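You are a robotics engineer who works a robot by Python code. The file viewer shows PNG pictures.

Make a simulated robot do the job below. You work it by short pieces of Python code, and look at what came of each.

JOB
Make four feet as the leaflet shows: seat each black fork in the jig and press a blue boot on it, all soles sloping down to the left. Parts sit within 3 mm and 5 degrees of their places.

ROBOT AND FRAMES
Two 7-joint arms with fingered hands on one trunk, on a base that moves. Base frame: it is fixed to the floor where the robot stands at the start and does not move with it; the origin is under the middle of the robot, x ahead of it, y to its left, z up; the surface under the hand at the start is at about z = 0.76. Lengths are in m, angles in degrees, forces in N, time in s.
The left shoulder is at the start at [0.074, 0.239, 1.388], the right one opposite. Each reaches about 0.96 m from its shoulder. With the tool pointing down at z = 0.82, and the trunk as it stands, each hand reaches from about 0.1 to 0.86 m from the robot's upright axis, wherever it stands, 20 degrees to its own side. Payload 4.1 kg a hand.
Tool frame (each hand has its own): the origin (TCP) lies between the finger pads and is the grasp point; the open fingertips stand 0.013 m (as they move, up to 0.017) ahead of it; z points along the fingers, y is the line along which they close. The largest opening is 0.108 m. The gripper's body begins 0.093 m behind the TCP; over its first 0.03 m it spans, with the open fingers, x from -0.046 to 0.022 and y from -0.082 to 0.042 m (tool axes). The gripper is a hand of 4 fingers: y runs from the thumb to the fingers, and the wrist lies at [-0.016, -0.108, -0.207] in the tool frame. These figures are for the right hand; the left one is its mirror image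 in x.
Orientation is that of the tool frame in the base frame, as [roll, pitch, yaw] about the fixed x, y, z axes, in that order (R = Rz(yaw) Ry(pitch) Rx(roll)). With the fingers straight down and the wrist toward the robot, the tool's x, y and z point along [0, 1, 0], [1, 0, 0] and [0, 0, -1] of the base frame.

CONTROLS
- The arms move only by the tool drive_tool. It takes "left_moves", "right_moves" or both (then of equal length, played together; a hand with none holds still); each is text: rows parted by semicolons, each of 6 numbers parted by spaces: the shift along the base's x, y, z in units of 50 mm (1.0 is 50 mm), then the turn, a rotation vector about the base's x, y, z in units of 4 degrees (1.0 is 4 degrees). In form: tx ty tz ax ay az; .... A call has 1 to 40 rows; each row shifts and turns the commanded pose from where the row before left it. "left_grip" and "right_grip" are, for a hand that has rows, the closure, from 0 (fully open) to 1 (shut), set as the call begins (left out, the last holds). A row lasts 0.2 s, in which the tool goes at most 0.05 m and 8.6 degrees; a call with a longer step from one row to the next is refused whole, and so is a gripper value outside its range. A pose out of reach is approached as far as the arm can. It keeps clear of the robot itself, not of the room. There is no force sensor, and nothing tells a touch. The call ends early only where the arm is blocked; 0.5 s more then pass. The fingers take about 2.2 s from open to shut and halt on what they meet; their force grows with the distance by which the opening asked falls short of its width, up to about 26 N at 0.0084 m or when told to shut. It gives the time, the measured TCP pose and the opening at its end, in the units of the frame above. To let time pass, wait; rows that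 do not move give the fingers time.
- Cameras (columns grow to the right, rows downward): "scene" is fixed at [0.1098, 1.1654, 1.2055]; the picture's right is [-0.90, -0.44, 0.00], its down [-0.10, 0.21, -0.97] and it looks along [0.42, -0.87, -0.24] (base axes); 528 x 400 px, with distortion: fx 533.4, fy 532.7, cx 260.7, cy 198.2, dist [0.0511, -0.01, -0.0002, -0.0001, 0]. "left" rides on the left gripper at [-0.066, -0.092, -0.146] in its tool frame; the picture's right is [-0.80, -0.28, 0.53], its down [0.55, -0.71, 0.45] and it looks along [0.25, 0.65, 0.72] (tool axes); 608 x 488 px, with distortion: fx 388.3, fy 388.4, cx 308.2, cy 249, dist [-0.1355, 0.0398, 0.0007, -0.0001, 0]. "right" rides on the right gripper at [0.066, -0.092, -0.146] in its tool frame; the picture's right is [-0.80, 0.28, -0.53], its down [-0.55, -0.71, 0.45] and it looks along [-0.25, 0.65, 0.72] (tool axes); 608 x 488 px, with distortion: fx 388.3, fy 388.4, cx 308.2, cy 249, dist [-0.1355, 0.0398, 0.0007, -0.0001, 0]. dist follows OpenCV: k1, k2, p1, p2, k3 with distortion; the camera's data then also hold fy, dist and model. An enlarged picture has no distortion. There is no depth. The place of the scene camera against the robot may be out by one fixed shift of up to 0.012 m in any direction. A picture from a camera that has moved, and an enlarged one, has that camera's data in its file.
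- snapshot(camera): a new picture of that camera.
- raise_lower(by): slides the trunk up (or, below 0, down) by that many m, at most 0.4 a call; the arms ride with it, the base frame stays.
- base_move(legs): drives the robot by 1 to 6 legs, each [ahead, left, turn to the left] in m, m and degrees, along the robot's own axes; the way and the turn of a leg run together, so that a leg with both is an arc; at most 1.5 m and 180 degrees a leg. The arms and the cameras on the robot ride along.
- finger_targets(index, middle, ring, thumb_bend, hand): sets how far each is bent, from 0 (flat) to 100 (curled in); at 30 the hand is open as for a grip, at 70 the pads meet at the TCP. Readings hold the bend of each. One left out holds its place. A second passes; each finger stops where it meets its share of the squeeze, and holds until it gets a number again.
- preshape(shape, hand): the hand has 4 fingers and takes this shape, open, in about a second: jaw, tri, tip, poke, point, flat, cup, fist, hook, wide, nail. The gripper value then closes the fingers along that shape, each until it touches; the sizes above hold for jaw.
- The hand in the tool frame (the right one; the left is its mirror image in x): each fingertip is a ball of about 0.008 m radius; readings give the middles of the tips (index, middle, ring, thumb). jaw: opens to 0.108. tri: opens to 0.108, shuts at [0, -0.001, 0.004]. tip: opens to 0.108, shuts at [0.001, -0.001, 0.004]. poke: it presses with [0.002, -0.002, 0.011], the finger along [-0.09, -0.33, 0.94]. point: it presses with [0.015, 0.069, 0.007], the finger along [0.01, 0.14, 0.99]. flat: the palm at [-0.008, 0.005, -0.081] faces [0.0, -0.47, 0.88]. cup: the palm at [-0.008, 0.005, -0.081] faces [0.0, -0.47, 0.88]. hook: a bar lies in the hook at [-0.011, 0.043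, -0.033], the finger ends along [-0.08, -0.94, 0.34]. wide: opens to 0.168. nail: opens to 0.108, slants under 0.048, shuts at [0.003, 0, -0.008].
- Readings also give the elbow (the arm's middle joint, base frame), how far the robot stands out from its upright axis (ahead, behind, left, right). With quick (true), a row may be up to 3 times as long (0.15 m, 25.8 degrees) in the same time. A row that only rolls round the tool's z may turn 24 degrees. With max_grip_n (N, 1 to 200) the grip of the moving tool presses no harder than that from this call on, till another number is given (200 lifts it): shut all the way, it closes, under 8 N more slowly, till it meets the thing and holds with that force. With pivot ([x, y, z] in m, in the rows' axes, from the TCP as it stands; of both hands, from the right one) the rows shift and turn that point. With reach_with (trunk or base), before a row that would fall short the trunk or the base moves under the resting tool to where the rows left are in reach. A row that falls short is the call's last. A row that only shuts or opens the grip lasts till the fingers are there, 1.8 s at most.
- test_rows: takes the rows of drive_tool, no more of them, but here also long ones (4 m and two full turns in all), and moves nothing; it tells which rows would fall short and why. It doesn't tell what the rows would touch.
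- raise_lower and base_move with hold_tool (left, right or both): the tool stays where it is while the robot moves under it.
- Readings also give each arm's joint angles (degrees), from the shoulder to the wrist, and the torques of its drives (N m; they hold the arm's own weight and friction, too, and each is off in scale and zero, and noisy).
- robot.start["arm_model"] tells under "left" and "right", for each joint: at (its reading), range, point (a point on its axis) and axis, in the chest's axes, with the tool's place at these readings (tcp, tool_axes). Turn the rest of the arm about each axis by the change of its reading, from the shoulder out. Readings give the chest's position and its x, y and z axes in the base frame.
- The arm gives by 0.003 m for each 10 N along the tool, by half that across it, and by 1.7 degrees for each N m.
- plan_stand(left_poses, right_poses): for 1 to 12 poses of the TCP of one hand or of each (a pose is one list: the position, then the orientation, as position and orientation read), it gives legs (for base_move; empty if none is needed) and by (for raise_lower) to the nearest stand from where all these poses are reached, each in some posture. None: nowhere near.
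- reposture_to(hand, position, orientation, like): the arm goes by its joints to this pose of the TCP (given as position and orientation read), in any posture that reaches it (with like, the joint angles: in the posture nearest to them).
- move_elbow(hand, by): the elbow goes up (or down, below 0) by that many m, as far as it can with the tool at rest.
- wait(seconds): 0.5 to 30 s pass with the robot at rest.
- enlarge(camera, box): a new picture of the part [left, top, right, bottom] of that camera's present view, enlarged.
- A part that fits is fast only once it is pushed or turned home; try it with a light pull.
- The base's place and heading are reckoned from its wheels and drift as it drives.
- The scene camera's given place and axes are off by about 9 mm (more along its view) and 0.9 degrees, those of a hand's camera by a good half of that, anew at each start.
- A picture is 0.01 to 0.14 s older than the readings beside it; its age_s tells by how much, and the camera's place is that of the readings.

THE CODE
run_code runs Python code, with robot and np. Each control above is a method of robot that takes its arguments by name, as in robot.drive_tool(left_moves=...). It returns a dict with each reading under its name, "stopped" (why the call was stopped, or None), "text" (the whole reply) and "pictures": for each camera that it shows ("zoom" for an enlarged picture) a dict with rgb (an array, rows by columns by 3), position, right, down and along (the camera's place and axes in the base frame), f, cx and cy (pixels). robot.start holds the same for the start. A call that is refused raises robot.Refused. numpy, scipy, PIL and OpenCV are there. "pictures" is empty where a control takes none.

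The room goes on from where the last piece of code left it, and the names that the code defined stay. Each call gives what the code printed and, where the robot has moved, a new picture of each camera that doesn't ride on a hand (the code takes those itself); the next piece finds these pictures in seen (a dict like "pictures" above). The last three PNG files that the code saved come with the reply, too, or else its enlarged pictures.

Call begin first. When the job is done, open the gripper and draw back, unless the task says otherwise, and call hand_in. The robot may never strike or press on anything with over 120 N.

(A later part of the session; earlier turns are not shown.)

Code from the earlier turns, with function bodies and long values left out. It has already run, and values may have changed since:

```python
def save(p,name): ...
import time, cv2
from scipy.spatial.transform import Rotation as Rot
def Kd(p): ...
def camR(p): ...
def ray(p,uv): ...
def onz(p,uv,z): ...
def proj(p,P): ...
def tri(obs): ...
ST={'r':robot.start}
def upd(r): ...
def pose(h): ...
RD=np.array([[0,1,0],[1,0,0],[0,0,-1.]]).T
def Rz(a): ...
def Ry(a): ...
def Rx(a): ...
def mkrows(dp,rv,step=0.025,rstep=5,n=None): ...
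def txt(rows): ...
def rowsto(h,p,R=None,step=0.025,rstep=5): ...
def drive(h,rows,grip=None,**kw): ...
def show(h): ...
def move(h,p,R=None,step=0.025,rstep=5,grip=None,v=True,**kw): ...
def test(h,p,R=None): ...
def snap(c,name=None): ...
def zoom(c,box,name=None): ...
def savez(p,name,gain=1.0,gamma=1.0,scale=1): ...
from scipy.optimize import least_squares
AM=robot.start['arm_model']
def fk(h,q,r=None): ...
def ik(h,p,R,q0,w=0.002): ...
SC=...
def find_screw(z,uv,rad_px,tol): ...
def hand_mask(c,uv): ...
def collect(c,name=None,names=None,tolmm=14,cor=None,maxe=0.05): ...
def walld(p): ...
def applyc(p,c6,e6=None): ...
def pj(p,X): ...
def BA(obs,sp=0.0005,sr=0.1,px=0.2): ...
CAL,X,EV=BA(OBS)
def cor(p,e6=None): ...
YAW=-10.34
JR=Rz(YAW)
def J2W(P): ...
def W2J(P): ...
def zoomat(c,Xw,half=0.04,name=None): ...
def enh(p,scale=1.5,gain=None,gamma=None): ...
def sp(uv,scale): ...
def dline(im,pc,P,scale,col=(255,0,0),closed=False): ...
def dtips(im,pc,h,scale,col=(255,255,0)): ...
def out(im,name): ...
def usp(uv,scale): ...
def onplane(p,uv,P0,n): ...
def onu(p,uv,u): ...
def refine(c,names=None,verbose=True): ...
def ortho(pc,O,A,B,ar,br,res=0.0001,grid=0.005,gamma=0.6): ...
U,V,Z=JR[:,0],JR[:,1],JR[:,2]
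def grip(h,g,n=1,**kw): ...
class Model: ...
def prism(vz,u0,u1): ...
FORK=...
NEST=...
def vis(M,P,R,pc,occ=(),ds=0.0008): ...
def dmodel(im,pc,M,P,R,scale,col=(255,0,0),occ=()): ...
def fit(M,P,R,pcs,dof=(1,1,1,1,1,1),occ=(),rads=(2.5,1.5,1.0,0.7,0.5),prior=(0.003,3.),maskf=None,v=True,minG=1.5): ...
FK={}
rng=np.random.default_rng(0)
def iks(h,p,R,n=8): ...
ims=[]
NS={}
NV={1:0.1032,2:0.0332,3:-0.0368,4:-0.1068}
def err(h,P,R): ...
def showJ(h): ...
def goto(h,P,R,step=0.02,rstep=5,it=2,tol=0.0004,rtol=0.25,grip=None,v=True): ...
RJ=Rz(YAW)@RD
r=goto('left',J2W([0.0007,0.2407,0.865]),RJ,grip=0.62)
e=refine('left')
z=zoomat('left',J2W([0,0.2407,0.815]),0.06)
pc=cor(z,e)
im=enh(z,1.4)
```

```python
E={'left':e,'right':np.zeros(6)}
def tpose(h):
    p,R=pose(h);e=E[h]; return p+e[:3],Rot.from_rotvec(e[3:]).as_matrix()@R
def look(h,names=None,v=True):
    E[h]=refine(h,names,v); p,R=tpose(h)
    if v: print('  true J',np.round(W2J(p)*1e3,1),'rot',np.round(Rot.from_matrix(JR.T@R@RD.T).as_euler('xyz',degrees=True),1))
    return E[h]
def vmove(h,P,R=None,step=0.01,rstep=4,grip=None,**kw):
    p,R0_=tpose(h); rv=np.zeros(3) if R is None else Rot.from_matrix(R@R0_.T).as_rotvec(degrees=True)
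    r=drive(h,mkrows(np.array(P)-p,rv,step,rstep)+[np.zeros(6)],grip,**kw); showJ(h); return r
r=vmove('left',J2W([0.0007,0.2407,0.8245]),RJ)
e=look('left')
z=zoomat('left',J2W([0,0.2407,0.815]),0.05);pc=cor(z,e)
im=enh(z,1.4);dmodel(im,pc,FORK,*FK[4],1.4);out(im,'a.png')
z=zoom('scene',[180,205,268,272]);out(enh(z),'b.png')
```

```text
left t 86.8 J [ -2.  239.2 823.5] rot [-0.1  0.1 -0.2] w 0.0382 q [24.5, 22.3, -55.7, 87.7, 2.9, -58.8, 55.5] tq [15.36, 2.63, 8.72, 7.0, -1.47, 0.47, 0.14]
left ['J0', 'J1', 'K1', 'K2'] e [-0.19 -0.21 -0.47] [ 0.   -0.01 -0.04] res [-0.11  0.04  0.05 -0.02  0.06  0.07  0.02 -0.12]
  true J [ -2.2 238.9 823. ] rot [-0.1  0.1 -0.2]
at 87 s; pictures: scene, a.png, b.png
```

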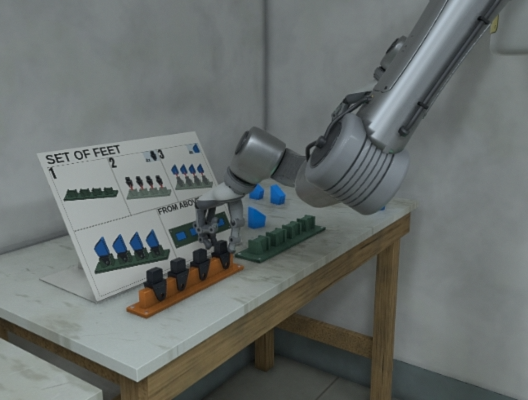

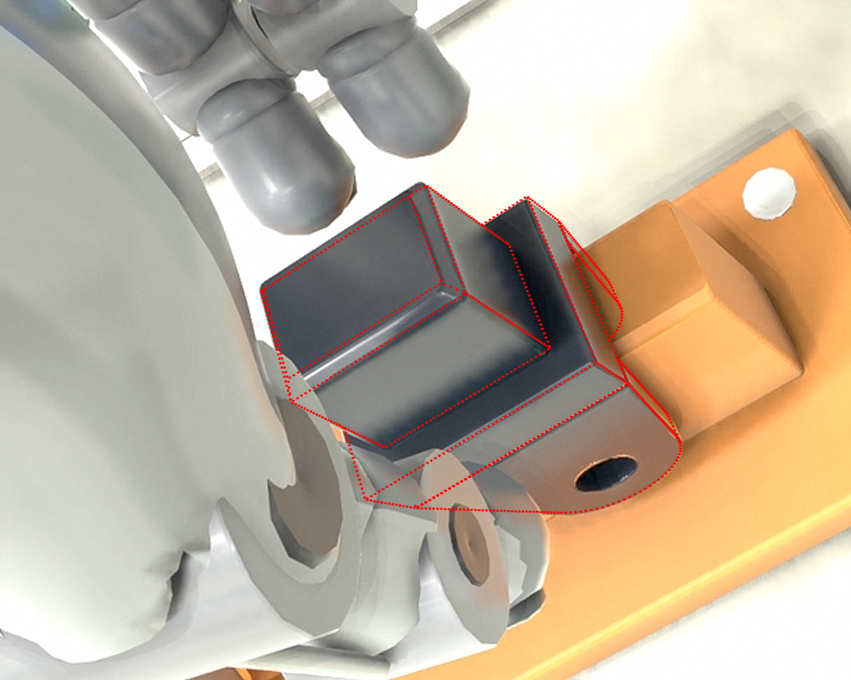

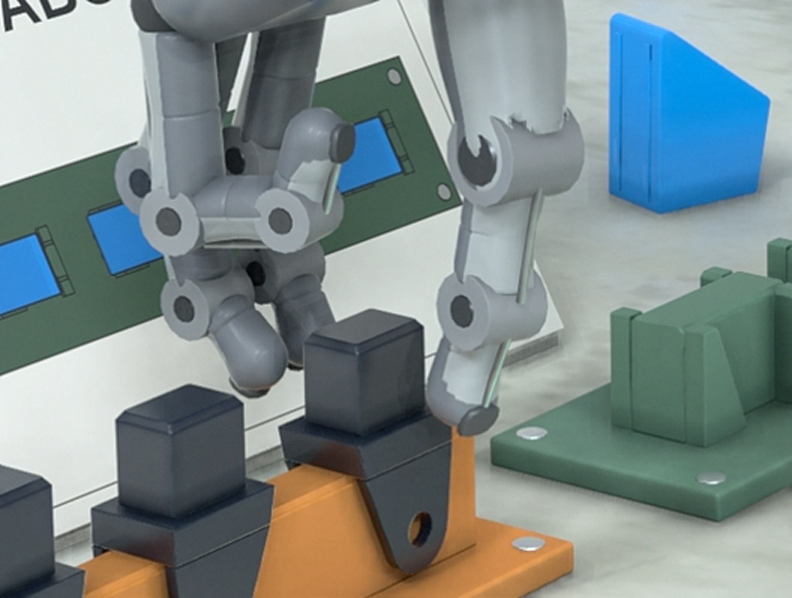

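```python
for i in range(3):
    r=vmove('left',J2W([0.0007,0.2407,0.8245]),RJ)
    e=look('left',['J0','J1','K1','K2'])
upd(robot.wait(seconds=1.0)); showJ('left'); e=look('left',['J0','J1','K1','K2'])
out(enh(snap('left'),1.0),'a.png')
```

```text
left t 87.4 J [  1.  242.  823.1] rot [ 0.2 -0.3 -0.1] w 0.0382 q [24.7, 22.3, -55.7, 87.2, 2.4, -58.5, 55.5] tq [15.7, 2.25, 8.57, 6.78, -1.33, 0.45, 0.05]
left ['J0', 'J1', 'K1', 'K2'] e [-0.8  -0.7  -0.63] [-0.01 -0.01 -0.06] res [-0.15  0.09  0.06 -0.08  0.08  0.09  0.03 -0.14]
  true J [  0.4 241.1 822.5] rot [ 0.2 -0.3 -0.1]
left t 88.0 J [  2.8 241.1 827. ] rot [0.  0.3 0.4] w 0.0382 q [25.5, 22.7, -56.3, 87.5, 3.3, -59.2, 56.5] tq [15.78, 2.38, 8.97, 6.92, -1.32, 0.37, 0.02]
left ['J0', 'J1', 'K1', 'K2'] e [ 0.04 -0.28 -0.35] [-0.02 -0.01  0.05] res [-0.07 -0.01 -0.05 -0.02  0.16  0.1   0.02 -0.06]
  true J [  2.9 240.8 826.6] rot [-0.   0.3  0.5]
left t 88.7 J [ -0.9 241.8 824.6] rot [-0.   0.3  0. ] w 0.0382 q [25.1, 22.9, -56.5, 87.7, 3.3, -58.8, 56.2] tq [15.26, 2.19, 8.55, 6.83, -1.51, 0.43, 0.11]
left ['J0', 'J1', 'K1', 'K2'] e [-1.15 -0.67 -0.16] [-0.02 -0.01 -0.03] res [-0.08  0.08  0.01 -0.08  0.13  0.13 -0.   -0.17]
  true J [ -1.9 240.9 824.4] rot [-0.   0.3  0. ]
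left t 89.7 J [ -0.7 241.6 824.7] rot [-0.   0.3  0. ] w 0.0382 q [25.1, 22.9, -56.5, 87.7, 3.3, -58.9, 56.2] tq [15.5, 2.61, 8.62, 6.57, -1.41, 0.43, 0.09]
left ['J0', 'J1', 'K1', 'K2'] e [-1.16 -0.65 -0.17] [-0.01 -0.01 -0.03] res [-0.08  0.07  0.02 -0.07  0.14  0.12 -0.01 -0.17]
  true J [ -1.8 240.8 824.5] rot [-0.   0.3  0. ]
at 90 s; pictures: scene, a.png
```

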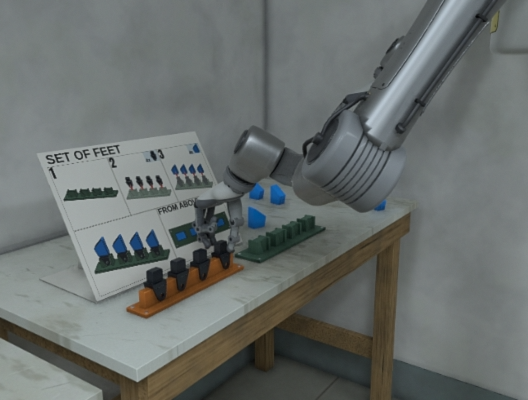

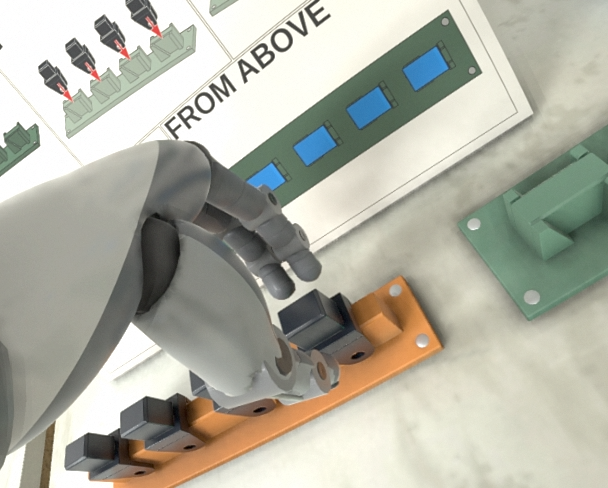

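```python
def quick(h,names):
    E[h]=refine(h,names,False);p,R=tpose(h);return np.r_[W2J(p)*1e3,Rot.from_matrix(JR.T@R@RD.T).as_euler('xyz',degrees=True)]
nm=['J0','J1','K1','K2']
last=quick('left',nm)
for d in ([0,0,0],[0,0,0],[1,0,0],[1,0,0],[1,0,0],[-1,0,0],[0,0,1],[0,0,1],[0,0,-1],[0,0,-1]):
    r=drive('left',mkrows(JR@np.array(d)*1e-3,[0,0,0],n=1)+[np.zeros(6)])
    now=quick('left',nm);print(d,np.round(now-last,2),'now',np.round(now,1),'read',np.round(W2J(pose('left')[0])*1e3,1),r['t']);last=now
out(enh(snap('left'),1.0),'a.png')
```

```text
[0, 0, 0] [-0.02  0.1  -0.01 -0.    0.   -0.  ] now [ -1.8 240.9 824.5  -0.    0.3   0. ] read [ -0.8 241.7 824.7] 90.2
[0, 0, 0] [-0.    0.02 -0.01  0.    0.   -0.  ] now [ -1.8 240.9 824.5  -0.    0.3   0. ] read [ -0.8 241.7 824.7] 90.7
[1, 0, 0] [ 3.27  0.42  0.29 -0.01 -0.01  0.07] now [  1.5 241.3 824.8  -0.    0.3   0.1] read [  1.1 241.5 825.9] 91.4
[1, 0, 0] [-0.33 -0.04 -0.36  0.02  0.01  0.01] now [  1.1 241.3 824.4   0.    0.3   0.1] read [  1.6 241.3 824.6] 92.3
[1, 0, 0] [ 2.13 -0.05 -0.27  0.    0.   -0.06] now [  3.3 241.2 824.2   0.    0.3   0. ] read [  3.9 241.1 825. ] 92.7
[-1, 0, 0] [-0.58  0.9   1.87 -0.   -0.01  0.  ] now [  2.7 242.1 826.    0.    0.3   0. ] read [  2.5 241.8 826.1] 93.2
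[0, 0, 1] [-0.49 -1.81  1.13 -0.01 -0.01 -0.04] now [  2.2 240.3 827.2  -0.    0.3  -0. ] read [  1.2 240.4 827. ] 93.7
[0, 0, 1] [ 0.15  1.92 -0.74  0.01  0.02  0.17] now [  2.3 242.2 826.4   0.    0.3   0.2] read [  2.1 241.5 827.8] 94.2
[0, 0, -1] [-0.94 -0.56  0.81 -0.02  0.   -0.1 ] now [  1.4 241.7 827.2  -0.    0.3   0.1] read [  1.2 242.1 827.8] 94.7
[0, 0, -1] [-0.55 -0.62 -1.49 -0.    0.    0.08] now [  0.9 241.1 825.8  -0.    0.3   0.1] read [  0.9 241.4 825.9] 95.5
at 96 s; pictures: scene, a.png
```

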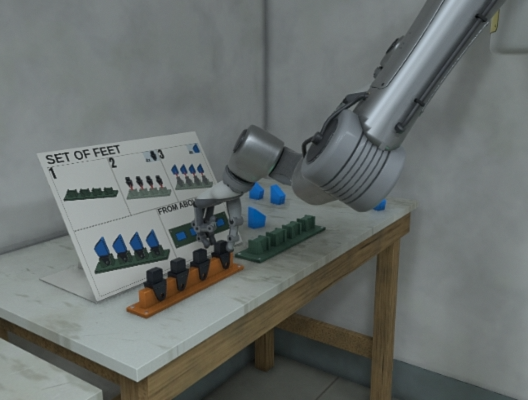

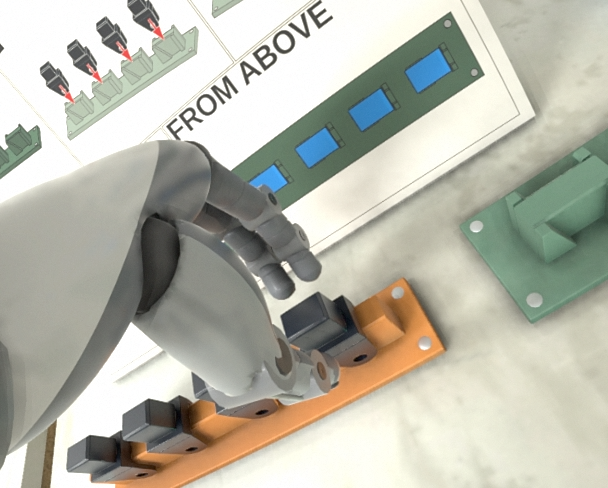

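```python
CMD={h:list(pose(h)) for h in ('left','right')}; HIST={'left':[],'right':[]}
def resetcmd(h): CMD[h]=list(pose(h)); HIST[h].clear()
def drive(h,rows,grip=None,**kw):
    for i in range(0,len(rows),40):
        a={h+'_moves':txt(rows[i:i+40])}
        if grip is not None: a[h+'_grip']=grip
        r=upd(robot.drive_tool(**a,**kw))
        for w in rows[i:i+40]:
            CMD[h][0]=CMD[h][0]+w[:3]*0.05; CMD[h][1]=Rot.from_rotvec(w[3:]*4,degrees=True).as_matrix()@CMD[h][1]
        if r['stopped']:
            print('STOPPED',r['stopped']); resetcmd(h); break
        if np.linalg.norm(CMD[h][0]-pose(h)[0])>0.012: print('lag',CMD[h][0]-pose(h)[0], [l for l in r['text'].split('\n') if 'short' in l or 'reach' in l])
    return r
def offs(h):
    c,Rc=CMD[h]; W=[];O=[]
    for (cp,cR,o) in HIST[h][-10:]:
        d=np.linalg.norm(cp-c)+0.15*np.linalg.norm(Rot.from_matrix(cR@Rc.T).as_rotvec())
        W.append(np.exp(-(d/0.08)**2)+0.02);O.append(o)
    if not W: return np.zeros(6)
    W=np.array(W);return (np.array(O)*W[:,None]).sum(0)/(W.sum()+0.01)
def note_true(h):
    p,R=tpose(h);o=np.r_[p-CMD[h][0],Rot.from_matrix(R@CMD[h][1].T).as_rotvec()]
    if HIST[h] and np.allclose(HIST[h][-1][0],CMD[h][0],atol=1e-7) and np.allclose(HIST[h][-1][1],CMD[h][1],atol=1e-7): HIST[h].pop()
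    HIST[h].append((CMD[h][0].copy(),CMD[h][1].copy(),o))
def look(h,names=None,v=True,learn=True):
    E[h]=refine(h,names,v); p,R=tpose(h)
    if learn: note_true(h)
    if v: print('  true J',np.round(W2J(p)*1e3,1),'rot',np.round(Rot.from_matrix(JR.T@R@RD.T).as_euler('xyz',degrees=True),1),'off',np.round(offs(h)[:3]*1e3,1))
    return E[h]
def cmove(h,P,R=None,step=0.015,rstep=4,grip=None,v=True,**kw):
    o=offs(h);c,Rc=CMD[h]
    rv=np.zeros(3) if R is None else Rot.from_matrix(Rot.from_rotvec(-o[3:]).as_matrix()@R@Rc.T).as_rotvec(degrees=True)
    r=drive(h,mkrows(np.array(P)-o[:3]-c,rv,step,rstep)+[np.zeros(6)],grip,**kw)
    if v: showJ(h)
    return r
CMD['left']=[J2W([0.00173,0.2413,0.8252]),tpose('left')[1]]
for i in range(4): HIST['left'].append((CMD['left'][0]+[1e-5*(i+1),0,0],CMD['left'][1],np.zeros(6)))
r=grip('left',1.0,1,max_grip_n=20)
r=grip('left',1.0,2)
showJ('left'); e=look('left',nm,learn=False)
z=zoomat('left',J2W([0,0.2407,0.815]),0.05);pc=cor(z,e)
im=enh(z,1.4);dmodel(im,pc,FORK,*FK[4],1.4);out(im,'a.png')
z=zoom('scene',[180,205,268,272]);out(enh(z),'b.png')
```

```text
grip 1.0 w 0.0113 [66.0, 66.0, 96.0, 65.0] [[-0.0085, 0.0132, 0.0046], [0.0092, 0.0129, 0.0055], [0.0268, -0.0067, -0.0614], [-0.0004, -0.0145, 0.0031]] None
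grip 1.0 w 0.0102 [66.0, 66.0, 100.0, 66.0] [[-0.0098, 0.0132, 0.0046], [0.0092, 0.0129, 0.0055], [0.0275, -0.006, -0.0705], [0.0009, -0.0138, 0.0025]] None
left t 97.9 J [  0.8 241.3 826. ] rot [-0.   0.3  0. ] w 0.0102 q [25.3, 22.8, -56.3, 87.6, 3.5, -58.9, 56.0] tq [15.76, 2.41, 8.67, 6.67, -1.42, 0.43, 0.04]
left ['J0', 'J1', 'K1', 'K2'] e [-0.16 -0.35 -0.1 ] [-0.02 -0.01  0.01] res [-0.08  0.03 -0.01 -0.07  0.15  0.11 -0.01 -0.07]
  true J [  0.7 240.9 825.9] rot [-0.   0.3  0.1] off [0. 0. 0.]
at 98 s; pictures: scene, a.png, b.png
```

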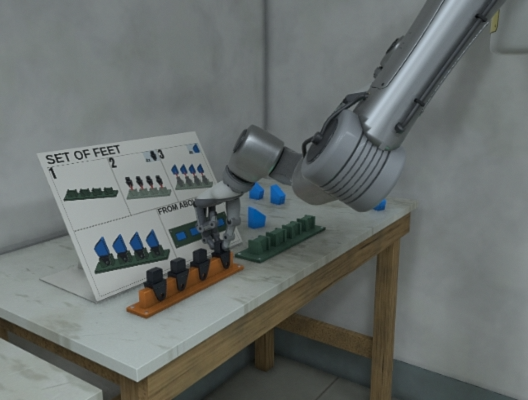

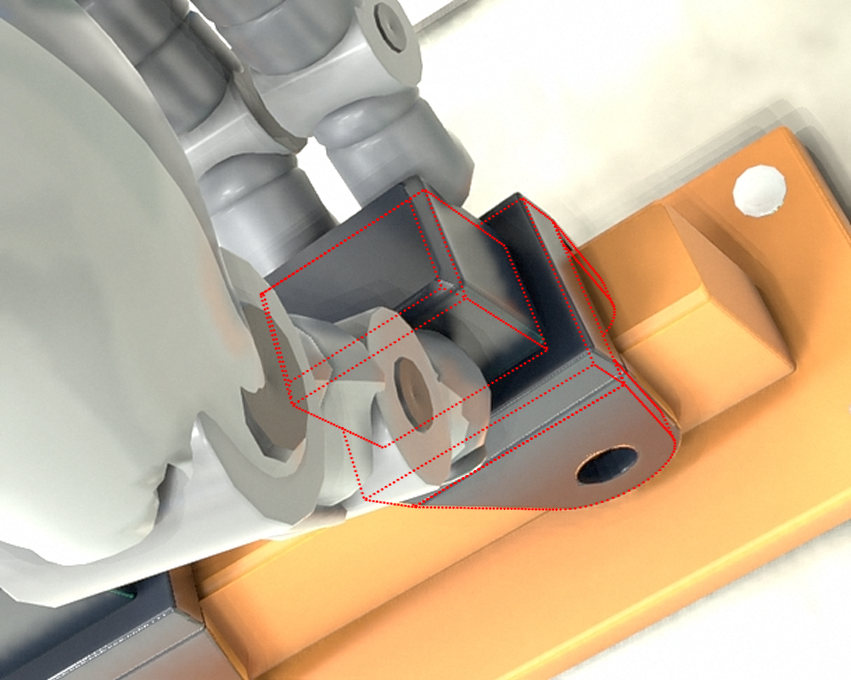

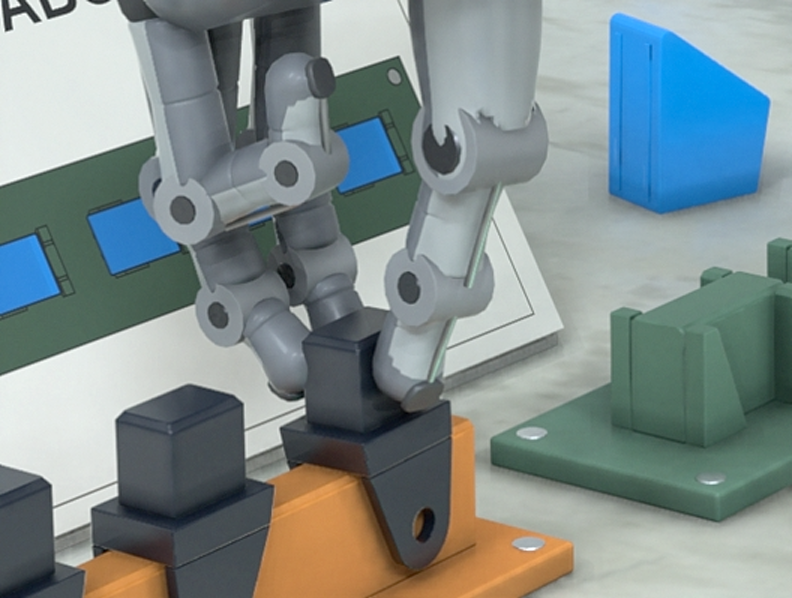

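```python
r=drive('left',mkrows([0,0,0.045],[0,0,0],step=0.006)); showJ('left')
e=look('left',nm)
p,R=tpose('left')
P0=p+np.array([0,0,0.8005-0.8259])-0.0007*U
z=zoomat('left',P0+[0,0,0.01],0.045);pc=cor(z,e)
def fingocc(h):
    p,R=tpose(h);T=np.array(ST['r'][h+'_fingertips']);o=[]
    for i in (0,1):
        for d,rad in (([0,0,0],0.0085),([0,0.005,-0.007],0.009),([0,0.011,-0.015],0.010),([0,0.016,-0.026],0.011)): o.append((p+R@(T[i]+d),rad))
    for d,rad in (([0,0,0],0.0095),([0,-0.005,0.004],0.008),([0,-0.003,-0.009],0.0105),([0,-0.006,-0.019],0.0135),([0,-0.011,-0.032],0.013),([0,-0.017,-0.045],0.017),([0,-0.017,-0.06],0.02)): o.append((p+R@(T[3]+d),rad))
    return o
oc=fingocc('left')
Pf,Rf=fit(FORK,P0,JR,[pc],occ=oc,rads=(3,2,1.5,1,0.7,0.5),prior=(0.002,5))
im=enh(z,1.4);dmodel(im,pc,FORK,Pf,Rf,1.4,occ=oc);out(im,'a.png')
z=zoom('scene',[180,195,268,262]);out(enh(z),'b.png')
```

```text
left t 100.0 J [  3.2 240.6 871.5] rot [0.  0.3 0.1] w 0.0102 q [26.6, 24.4, -54.6, 94.6, 6.2, -65.5, 54.6] tq [16.23, 3.12, 9.03, 6.5, -1.41, 0.42, 0.01]
left ['J0', 'J1', 'K1', 'K2'] e [-0.02 -0.35 -0.13] [-0.   -0.01 -0.02] res [-0.04  0.04  0.01  0.03  0.08  0.03 -0.03 -0.2 ]
  true J [  3.3 240.3 871.4] rot [-0.   0.3  0.1] off [ 0.3 -0.3  0.3]
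fit J [  2.44 238.98 845.31] rot [-0.51  1.65  2.84] n 440 med 0.08
at 100 s; pictures: scene, a.png, b.png
```

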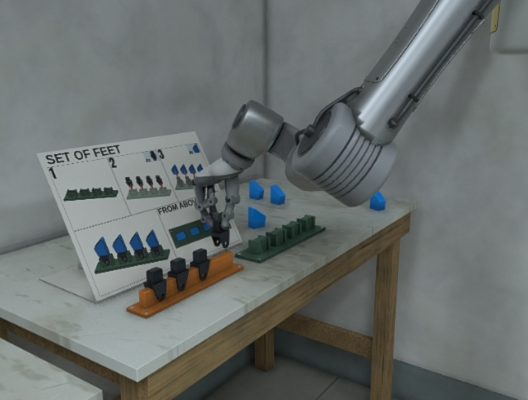

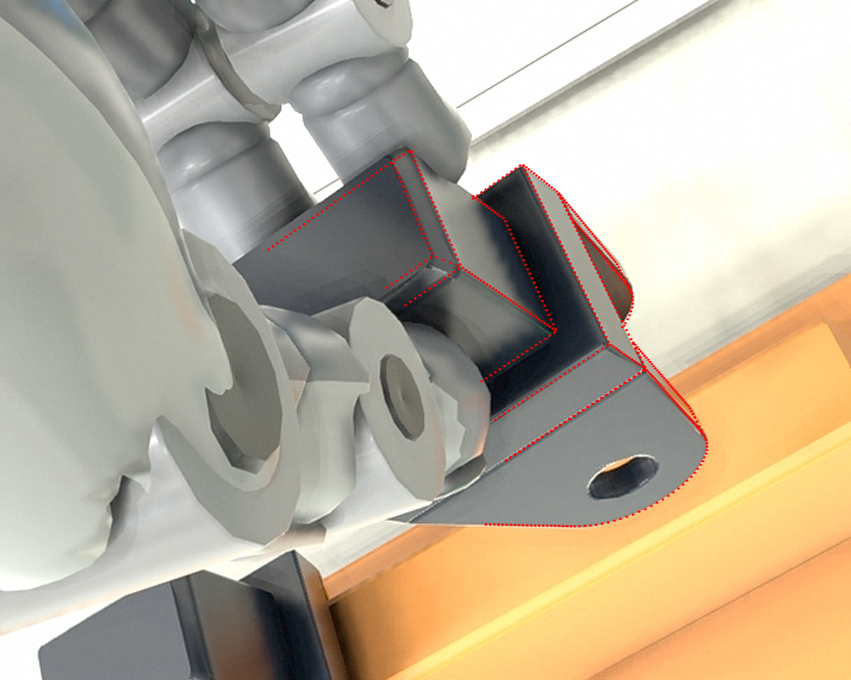

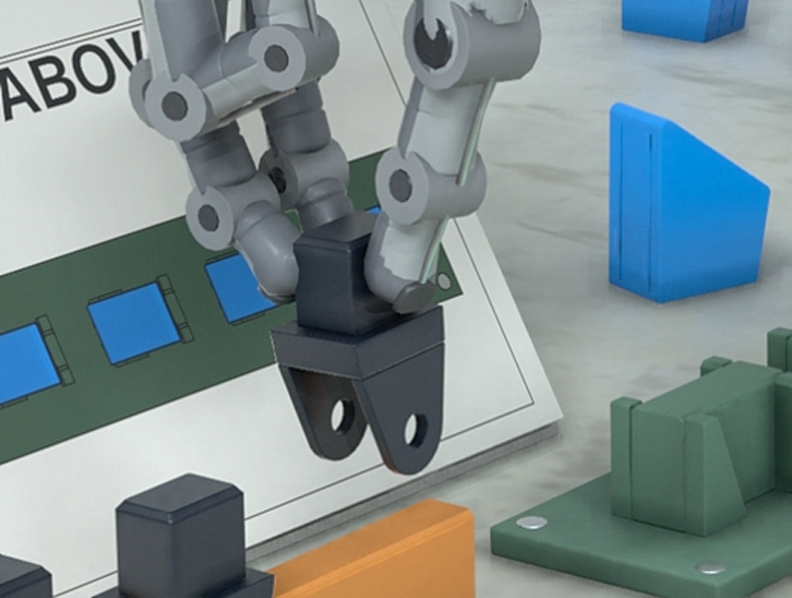

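```python
def find_blob(z,uv,rad,tol):
    a=np.asarray(z['rgb']).astype(np.float32);b=cv2.GaussianBlur(a.min(2),(0,0),0.8);best=None
    g=np.hypot(cv2.Sobel(b,cv2.CV_32F,1,0),cv2.Sobel(b,cv2.CV_32F,0,1))
    for th in np.arange(40,220,5):
        cs,_=cv2.findContours((b>th).astype(np.uint8),cv2.RETR_LIST,cv2.CHAIN_APPROX_NONE)
        for c in cs:
            if len(c)<12: continue
            (x,y),(d1,d2),ang=cv2.fitEllipse(c)
            if not(0.75<max(d1,d2)/2/rad<1.35) or min(d1,d2)<0.25*2*rad or np.hypot(x-uv[0],y-uv[1])>tol: continue
            A=cv2.contourArea(c)
            if abs(A/(np.pi*d1*d2/4)-1)>0.15: continue
            cc=c.reshape(-1,2);sc=np.median(g[cc[:,1],cc[:,0]])
            if best is None or sc>best[0]: best=(sc,x,y,d1,d2,ang)
    return best
Sp=snap('scene');SO=[];tiles=[]
man={'J0':(239.3,253.4),'J1':None,'J3':(320,228),'K0':(148,311),'K3':(134,306),'K1':(238.5,265.5)}
man={'J1':(239.3,253.4),'J0':(261.5,258.5),'J3':(320.5,228),'K0':(146.5,311),'K3':(133,306),'K1':(238.7,265.6)}
for k,uv in man.items():
    print(k,proj(Sp,SC[k]),uv)
    z=zoom('scene',[uv[0]-44,uv[1]-33,uv[0]+44,uv[1]+33.7]);uz=proj(z,Sp['position']+ray(Sp,uv)[0])[0];d=(SC[k]-z['position'])@z['along']
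    b=find_blob(z,uz,0.0036*z['f']/d,25);im=enh(z,1.0)
    if b: SO.append((k,z,np.array(b[1:3])));cv2.ellipse(im,(b[1:3],b[3:5],b[5]),(255,0,0),1)
    tiles.append(cv2.resize(cv2.getRectSubPix(im,(100,100),tuple(map(float,uz))),(200,200)))
out(np.hstack(tiles),'a.png')
def f(c,raw=False):
    res=np.array([(pj(applyc(z,c),SC[k])-uv)*533/z['f'] for k,z,uv in SO]).ravel()
    return res if raw else np.r_[res/0.08,c[:3]/0.01,c[3:]/0.02]
s=least_squares(f,np.zeros(6),x_scale=0.001);print(s.x[:3]*1e3,np.degrees(s.x[3:]),np.round(f(s.x,True),2));CAL['scene']=s.x
def cor(p,e6=None): return applyc(p,CAL[p['cam']],e6)
```

```text
J1 [[245.6662 261.8183]] (239.3, 253.4)
J0 [[265.371  267.0601]] (261.5, 258.5)
J3 [[327.5467 235.6183]] (320.5, 228)
K0 [[153.9177 319.8806]] (146.5, 311)
K3 [[139.9581 314.5873]] (133, 306)
K1 [[245.2905 274.3213]] (238.7, 265.6)
[-0.748  -2.614  13.6989] [-1.0928  0.6844 -0.2271] [ 0.02 -0.1  -0.15 -0.12  0.09  0.03  0.18 -0.13 -0.13  0.11 -0.    0.21]
at 100 s; pictures: a.png
```

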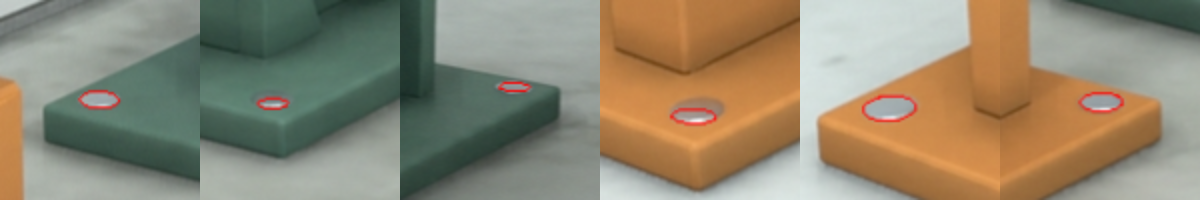

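```python
def szoom(Xw,hw=44):
    uv=proj(cor(Sp),Xw)[0];hh=hw*400/528
    x0=np.clip(uv[0]-hw,0,528-2*hw);y0=np.clip(uv[1]-hh,0,400-2*hh)
    return zoom('scene',[x0,y0,x0+2*hw,y0+2*hh])
objs=[(NEST,J2W([0.0003,NV[k],0.7992]),JR) for k in (1,2,3,4)]+[(FORK,FK[k][0],FK[k][1]) for k in (1,2,3)]
SO2=[o for o in SO if o[0] in('J1','K3','K1')];meas=[(SC[k],z,uv) for k,z,uv in SO2];tiles=[]
for M,P,R in objs:
    z=szoom(P);pc=cor(z);oc=[o for o in objs if o[1] is not P]
    Pf_,Rf_=fit(M,P,R,[pc],dof=(1,1,1,0,0,0),occ=oc,prior=(0.001,1),rads=(2,1.5,1.0,0.8));meas.append((P,z,proj(pc,Pf_)[0]))
def f(c,raw=False):
    res=np.array([(pj(applyc(z,c),P)-uv)*533/z['f'] for P,z,uv in meas]).ravel()
    return res if raw else np.r_[res/0.08,c[:3]/0.01,c[3:]/0.02]
s=least_squares(f,np.zeros(6),x_scale=0.001,loss='soft_l1');print(s.x[:3]*1e3,np.degrees(s.x[3:]),np.round(f(s.x,True),2));CAL['scene']=s.x
zl=zoomat('left',Pf+[0,0,0.01],0.045);zs=szoom(Pf)
oc=fingocc('left');pcs=[cor(zl,E['left']),cor(zs)]
Pf,Rf=fit(FORK,Pf,Rf,pcs,occ=oc,rads=(2,1.5,1,0.7,0.6),prior=(0.002,5))
ims=[]
for pc in pcs:
    im=enh(pc,1.0 if pc['cam']=='left' else 1.22);dmodel(im,pc,FORK,Pf,Rf,1.0 if pc['cam']=='left' else 1.22,occ=oc);ims.append(im[:484,:606])
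out(np.hstack(ims),'a.png')
z=szoom(J2W([0,0.03,0.79]),55);im=enh(z,1.5)
for M,P,R in objs: dmodel(im,cor(z),M,P,R,1.5,occ=[o for o in objs if o[1] is not P])
out(im,'b.png')
```

```text
fit J [ -5.81 111.99 803.59] rot [0. 0. 0.] n 747 med 0.138
fit J [ -2.34  37.61 801.56] rot [0. 0. 0.] n 674 med 0.184
fit J [ -6.94 -24.39 804.34] rot [0. 0. 0.] n 654 med 0.175
fit J [ -4.92 -96.72 803.03] rot [0. 0. 0.] n 672 med 0.178
fit J [-10.56 436.67 807.61] rot [0.   0.   0.26] n 644 med 0.141
fit J [ -5.57 372.13 804.6 ] rot [  0.   0. 180.] n 639 med 0.159
fit J [ -4.93 310.16 804.34] rot [   0.      0.   -179.91] n 646 med 0.16
[ 2.6264  9.9443 13.5034] [-0.5337  0.5974  0.4584] [ 0.03 -0.11 -0.07  0.    0.06 -0.13 -0.07  0.03 -0.05  0.05  0.    0.04
  0.04 -0.02  0.09 -0.    0.04 -0.   -0.1   0.07]
fit J [  2.54 239.03 845.21] rot [-0.42  1.77  2.75] n 1003 med 0.088
at 100 s; pictures: a.png, b.png
```

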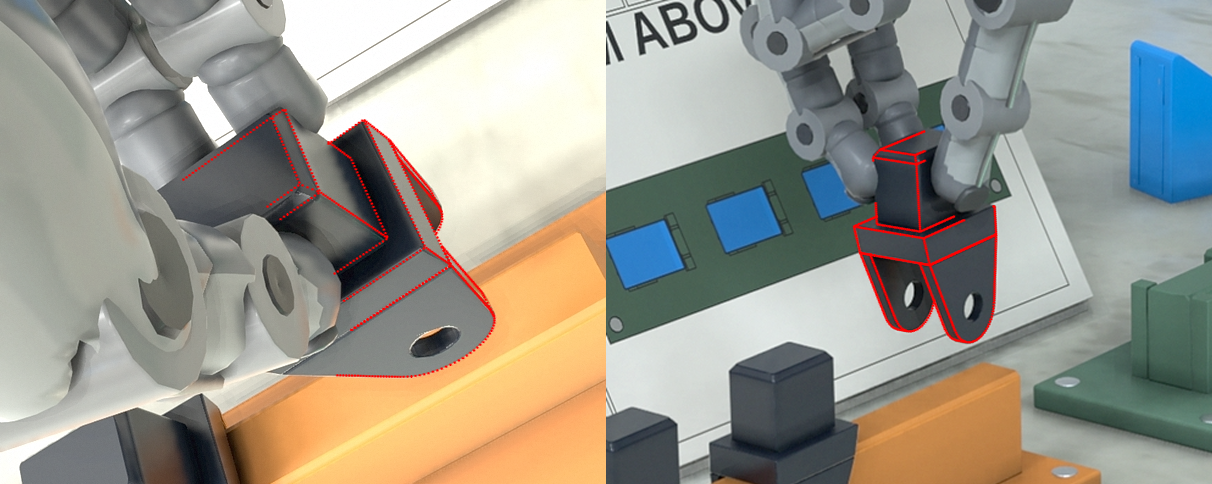

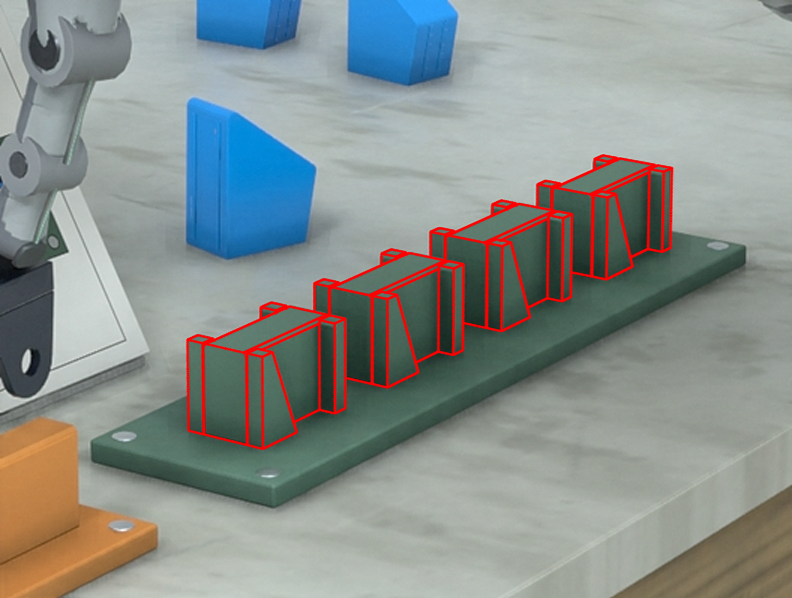

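```python
HELD={}
def sethold(h,P,R):
    p,Rt=tpose(h);HELD[h]=(Rt.T@(P-p),Rt.T@R)
    print('  in hand',np.round(HELD[h][0]*1e3,2))
def heldpose(h):
    p,Rt=tpose(h);return p+Rt@HELD[h][0],Rt@HELD[h][1]
def toolfor(h,P,R):
    Rt=R@HELD[h][1].T;return np.array(P)-Rt@HELD[h][0],Rt
NESTS=[(NEST,J2W([0.0003,NV[k],0.7992]),JR) for k in (1,2,3,4)]
SEATED={}
def measure(h,M,name='a.png',names=None,scene=True,learn=True,half=0.05,rads=(2,1.5,1,0.7,0.6),extra=(),dz=0.0,occf=None,update=True):
    look(h,names,learn=learn);P,R=heldpose(h)
    pcs=[cor(zoomat(h,P+[0,0,dz],half),E[h])]
    if scene: pcs.append(cor(szoom(P+[0,0,dz])))
    pcs+=list(extra)
    oc=(occf or fingocc)(h)+NESTS+list(SEATED.values())
    Pf,Rf=fit(M,P,R,pcs,occ=oc,rads=rads,prior=(0.002,4))
    if update: sethold(h,Pf,Rf)
    ims=[]
    for pc in pcs:
        s=1.22 if pc['cam']=='scene' else 1.0
        im=enh(pc,s);dmodel(im,pc,M,Pf,Rf,s,occ=oc);ims.append(cv2.copyMakeBorder(im,0,20,0,20,0)[:484,:606])
    out(np.hstack(ims),name);return Pf,Rf
sethold('left',Pf,Rf)
def seat(k,dz=0): return J2W([0.0002,NV[k]+0.00085,0.7992+dz])
P,R=toolfor('left',seat(4,0.047),JR);test('left',P,R)
r=cmove('left',P,R,step=0.025)
if not r['stopped']:
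    look('left')
    r=cmove('left',*toolfor('left',seat(4,0.034),JR),step=0.007)
    Pf,Rf=measure('left',FORK)
```

```text
in hand [-1.24 -0.58 26.16]
every row is in reach
left fingertips at the last pose, as now bent (base frame): [[0.585, -0.114, 0.868], [0.59, -0.096, 0.868], [0.575, -0.074, 0.943], [0.561, -0.098, 0.869]]
left t 103.5 J [  -0.2 -106.4  872.4] rot [ 0.5 -1.8 -2.7] w 0.0 q [47.3, -11.3, -80.8, 60.8, 4.6, -68.8, 82.2] tq [15.78, -7.89, 8.06, 5.14, -1.6, 0.22, 0.05]
left ['J2', 'J3'] e [-0.87  1.33 -0.18] [ 0.02  0.02 -0.06] res [ 0.15 -0.05 -0.12  0.09]
  true J [  -1.2 -105.3  872.2] rot [ 0.5 -1.8 -2.7] off [-1.  -0.4  0.1]
left t 104.6 J [   1.2 -104.5  858.8] rot [ 0.5 -1.8 -2.7] w 0.0 q [49.6, -11.0, -85.7, 58.8, 7.9, -66.3, 86.5] tq [16.63, -6.82, 8.79, 5.01, -1.48, 0.12, 0.0]
left ['J2', 'J3'] e [-0.    0.45 -1.31] [ 0.02  0.02 -0.02] res [ 0.26  0.11 -0.16 -0.06]
  true J [   1.1 -104.1  857.5] rot [ 0.5 -1.8 -2.7] off [-0.4 -0.1 -0.8]
fit J [  -0.3  -104.48  834.38] rot [ 3.02 -2.33  1.55] n 171 med 0.086
  in hand [-0.66 -2.14 23.05]
at 108 s; pictures: scene, a.png
```

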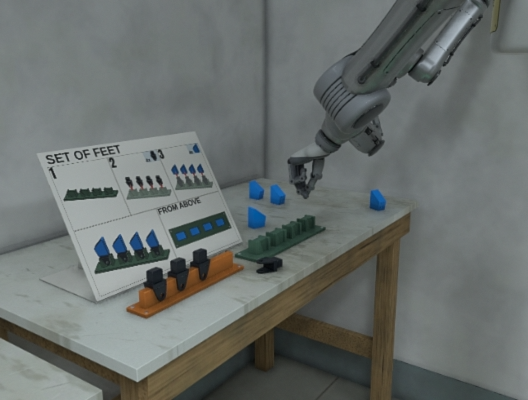

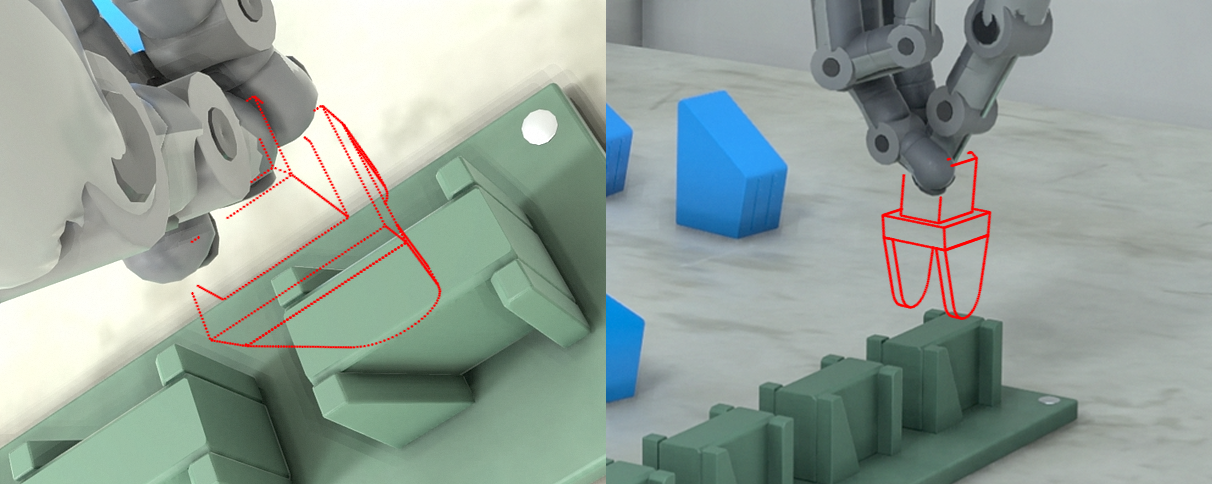

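```python
print(ST['r']['left_fingertips'],ST['r']['left_bend'])
r=cmove('left',J2W([-0.01,-0.10,0.90]),RJ,grip=0.4)
Pd=onz(cor(Sp),[[270,266]],0.77)[0];print(W2J(Pd))
r=cmove('left',J2W(W2J(Pd)+[-0.06,0.06,0.12]),RJ,step=0.025)
look('left')
out(enh(snap('left'),1.3),'a.png')
zl=zoomat('left',Pd,0.06);out(enh(zl,1.4,gamma=0.6),'b.png')
zs=szoom(Pd);out(enh(zs,1.5,gamma=0.6),'c.png')
```

```text
[[-0.0104, 0.0105, 0.0047], [0.01, -0.0057, -0.0021], [0.0267, -0.0051, -0.0693], [-0.0029, 0.0033, 0.0004]] [67.0, 74.0, 100.0, 70.0]
left t 109.5 J [  -8.2 -101.2  900.5] rot [-0.1 -0.1 -0.5] w 0.0632 q [58.1, -6.3, -90.4, 70.7, 18.2, -73.6, 94.2] tq [17.18, -3.58, 11.27, 3.73, -1.5, 0.05, 0.02]
[-0.0753  0.1681  0.77  ]
left t 113.1 J [-135.6  227.5  888.6] rot [-0.1  0.  -0.5] w 0.0634 q [45.9, 44.3, -98.7, 119.2, -0.2, -71.4, 100.5] tq [15.26, 7.1, 10.01, 5.47, -1.42, -0.09, 0.07]
left ['J0', 'J1', 'K1', 'K2'] e [0.51 0.42 0.39] [ 0.01 -0.05  0.01] res [-0.04  0.08 -0.   -0.05  0.01  0.03 -0.01 -0.08]
  true J [-135.2  228.   889. ] rot [-0.1 -0.  -0.5] off [-0.2 -0.2 -1.3]
at 113 s; pictures: scene, a.png, b.png, c.png
```

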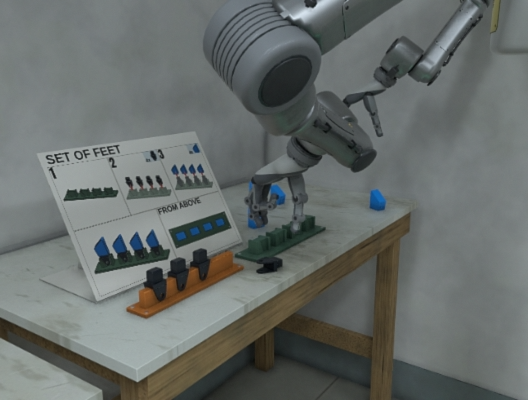

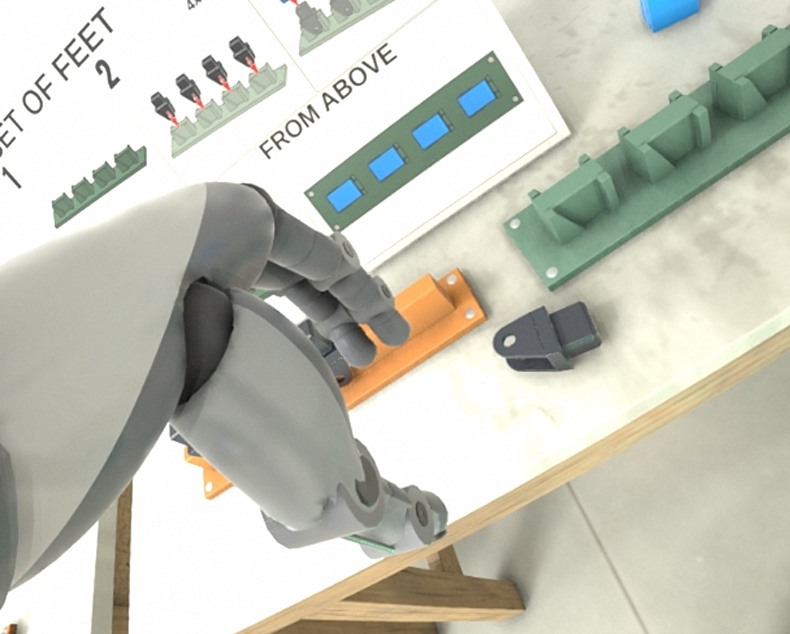

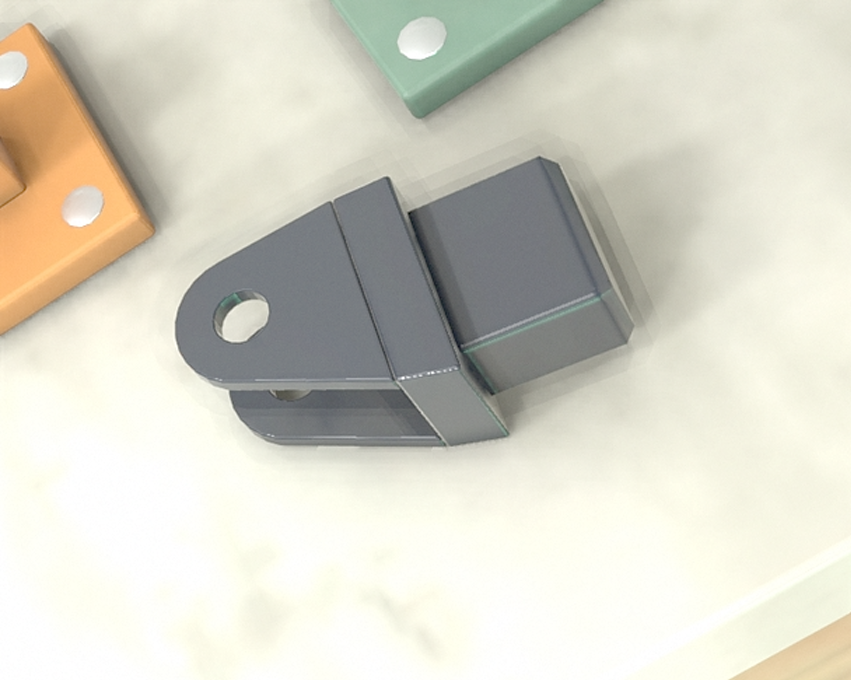

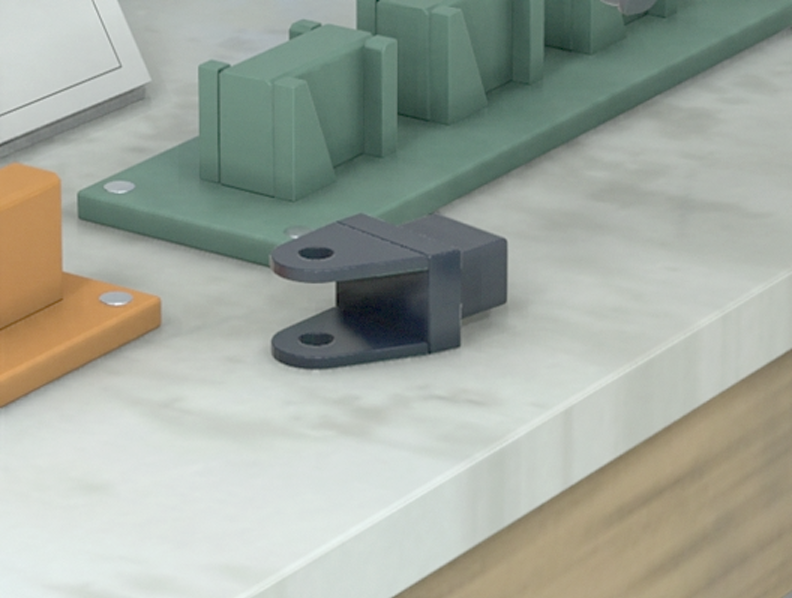

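```python
pcs=[cor(zl,E['left']),cor(zs)]
a=W2J(onz(pcs[0],usp([[335,203],[400,382],[243,317],[388,178],[458,365]],1.4),0.7848));print(a*1e3)
vv=a[4]-a[3];vv/=np.linalg.norm(vv);uu=np.array([0,0,1.]);zz=np.cross(uu,vv)
R0f=JR@np.array([uu,vv,zz]).T;P0f=J2W((a[3]+a[4])/2-0.0085*zz-0.0124*uu)
PL,RL=fit(FORK,P0f,R0f,pcs,prior=(0.002,3))
print(W2J(PL),JR.T@RL)
ims=[]
for pc in pcs:
    s=1.22 if pc['cam']=='scene' else 1.0
    im=enh(pc,s);dmodel(im,pc,FORK,PL,RL,s);ims.append(im[:484,:606])
out(np.hstack(ims),'a.png')
r=cmove('left',J2W([-0.05,0.4266,0.90]),RJ,step=0.025)
r=upd(robot.preshape(shape='tip',hand='left')); print(r['left_width'],r['left_fingertips'],r['left_bend'])
for g in (0.6,0.75,0.86):
    grip('left',g,2)
p=snap('left'); out(enh(p),'b.png')
z=szoom(pose('left')[0]+[0,0,0.03],70); out(enh(z),'c.png')
```

```text
[[-56.8258 166.7671 784.8   ]
 [-88.2118 172.8022 784.8   ]
 [-65.1104 187.0101 784.8   ]
 [-58.1953 158.4238 784.8   ]
 [-90.6803 164.9534 784.8   ]]
fit J [-73.3  170.06 773.19] rot [ 69.42 -89.4    9.86] n 1328 med 0.161
[-0.0733  0.1701  0.7732] [[ 0.0104 -0.9825 -0.1861]
 [ 0.0018  0.1861 -0.9825]
 [ 0.9999  0.0099  0.0037]]
left t 116.0 J [-50.4 424.1 900.8] rot [-0.1  0.1  0. ] w 0.0634 q [50.1, 62.7, -95.5, 105.6, 8.2, -39.8, 92.3] tq [16.43, 13.22, 12.07, 2.96, -1.02, 0.0, 0.05]
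0.1022 [[-0.001, 0.0601, 0.0037], [0.0095, -0.0035, -0.0472], [0.0267, -0.0081, -0.0603], [0.0068, -0.0611, 0.0018]] [31.0, 91.0, 95.0, 30.0]
grip 0.6 w 0.0424 [54.0, 93.0, 95.0, 55.0] [[-0.0008, 0.0304, 0.0042], [0.01, -0.0047, -0.0502], [0.0267, -0.0068, -0.0602], [0.002, -0.0295, 0.0033]] None
grip 0.75 w 0.0247 [59.0, 93.0, 95.0, 61.0] [[0.0003, 0.0216, 0.0041], [0.0083, -0.0041, -0.0513], [0.0269, -0.0078, -0.0588], [0.0016, -0.0218, 0.0033]] None
grip 0.86 w 0.0165 [65.0, 93.0, 95.0, 64.0] [[-0.0011, 0.0139, 0.0042], [0.0083, -0.0041, -0.0513], [0.0276, -0.0074, -0.0599], [-0.0003, -0.0163, 0.0032]] None
at 122 s; pictures: scene, a.png, b.png, c.png
```

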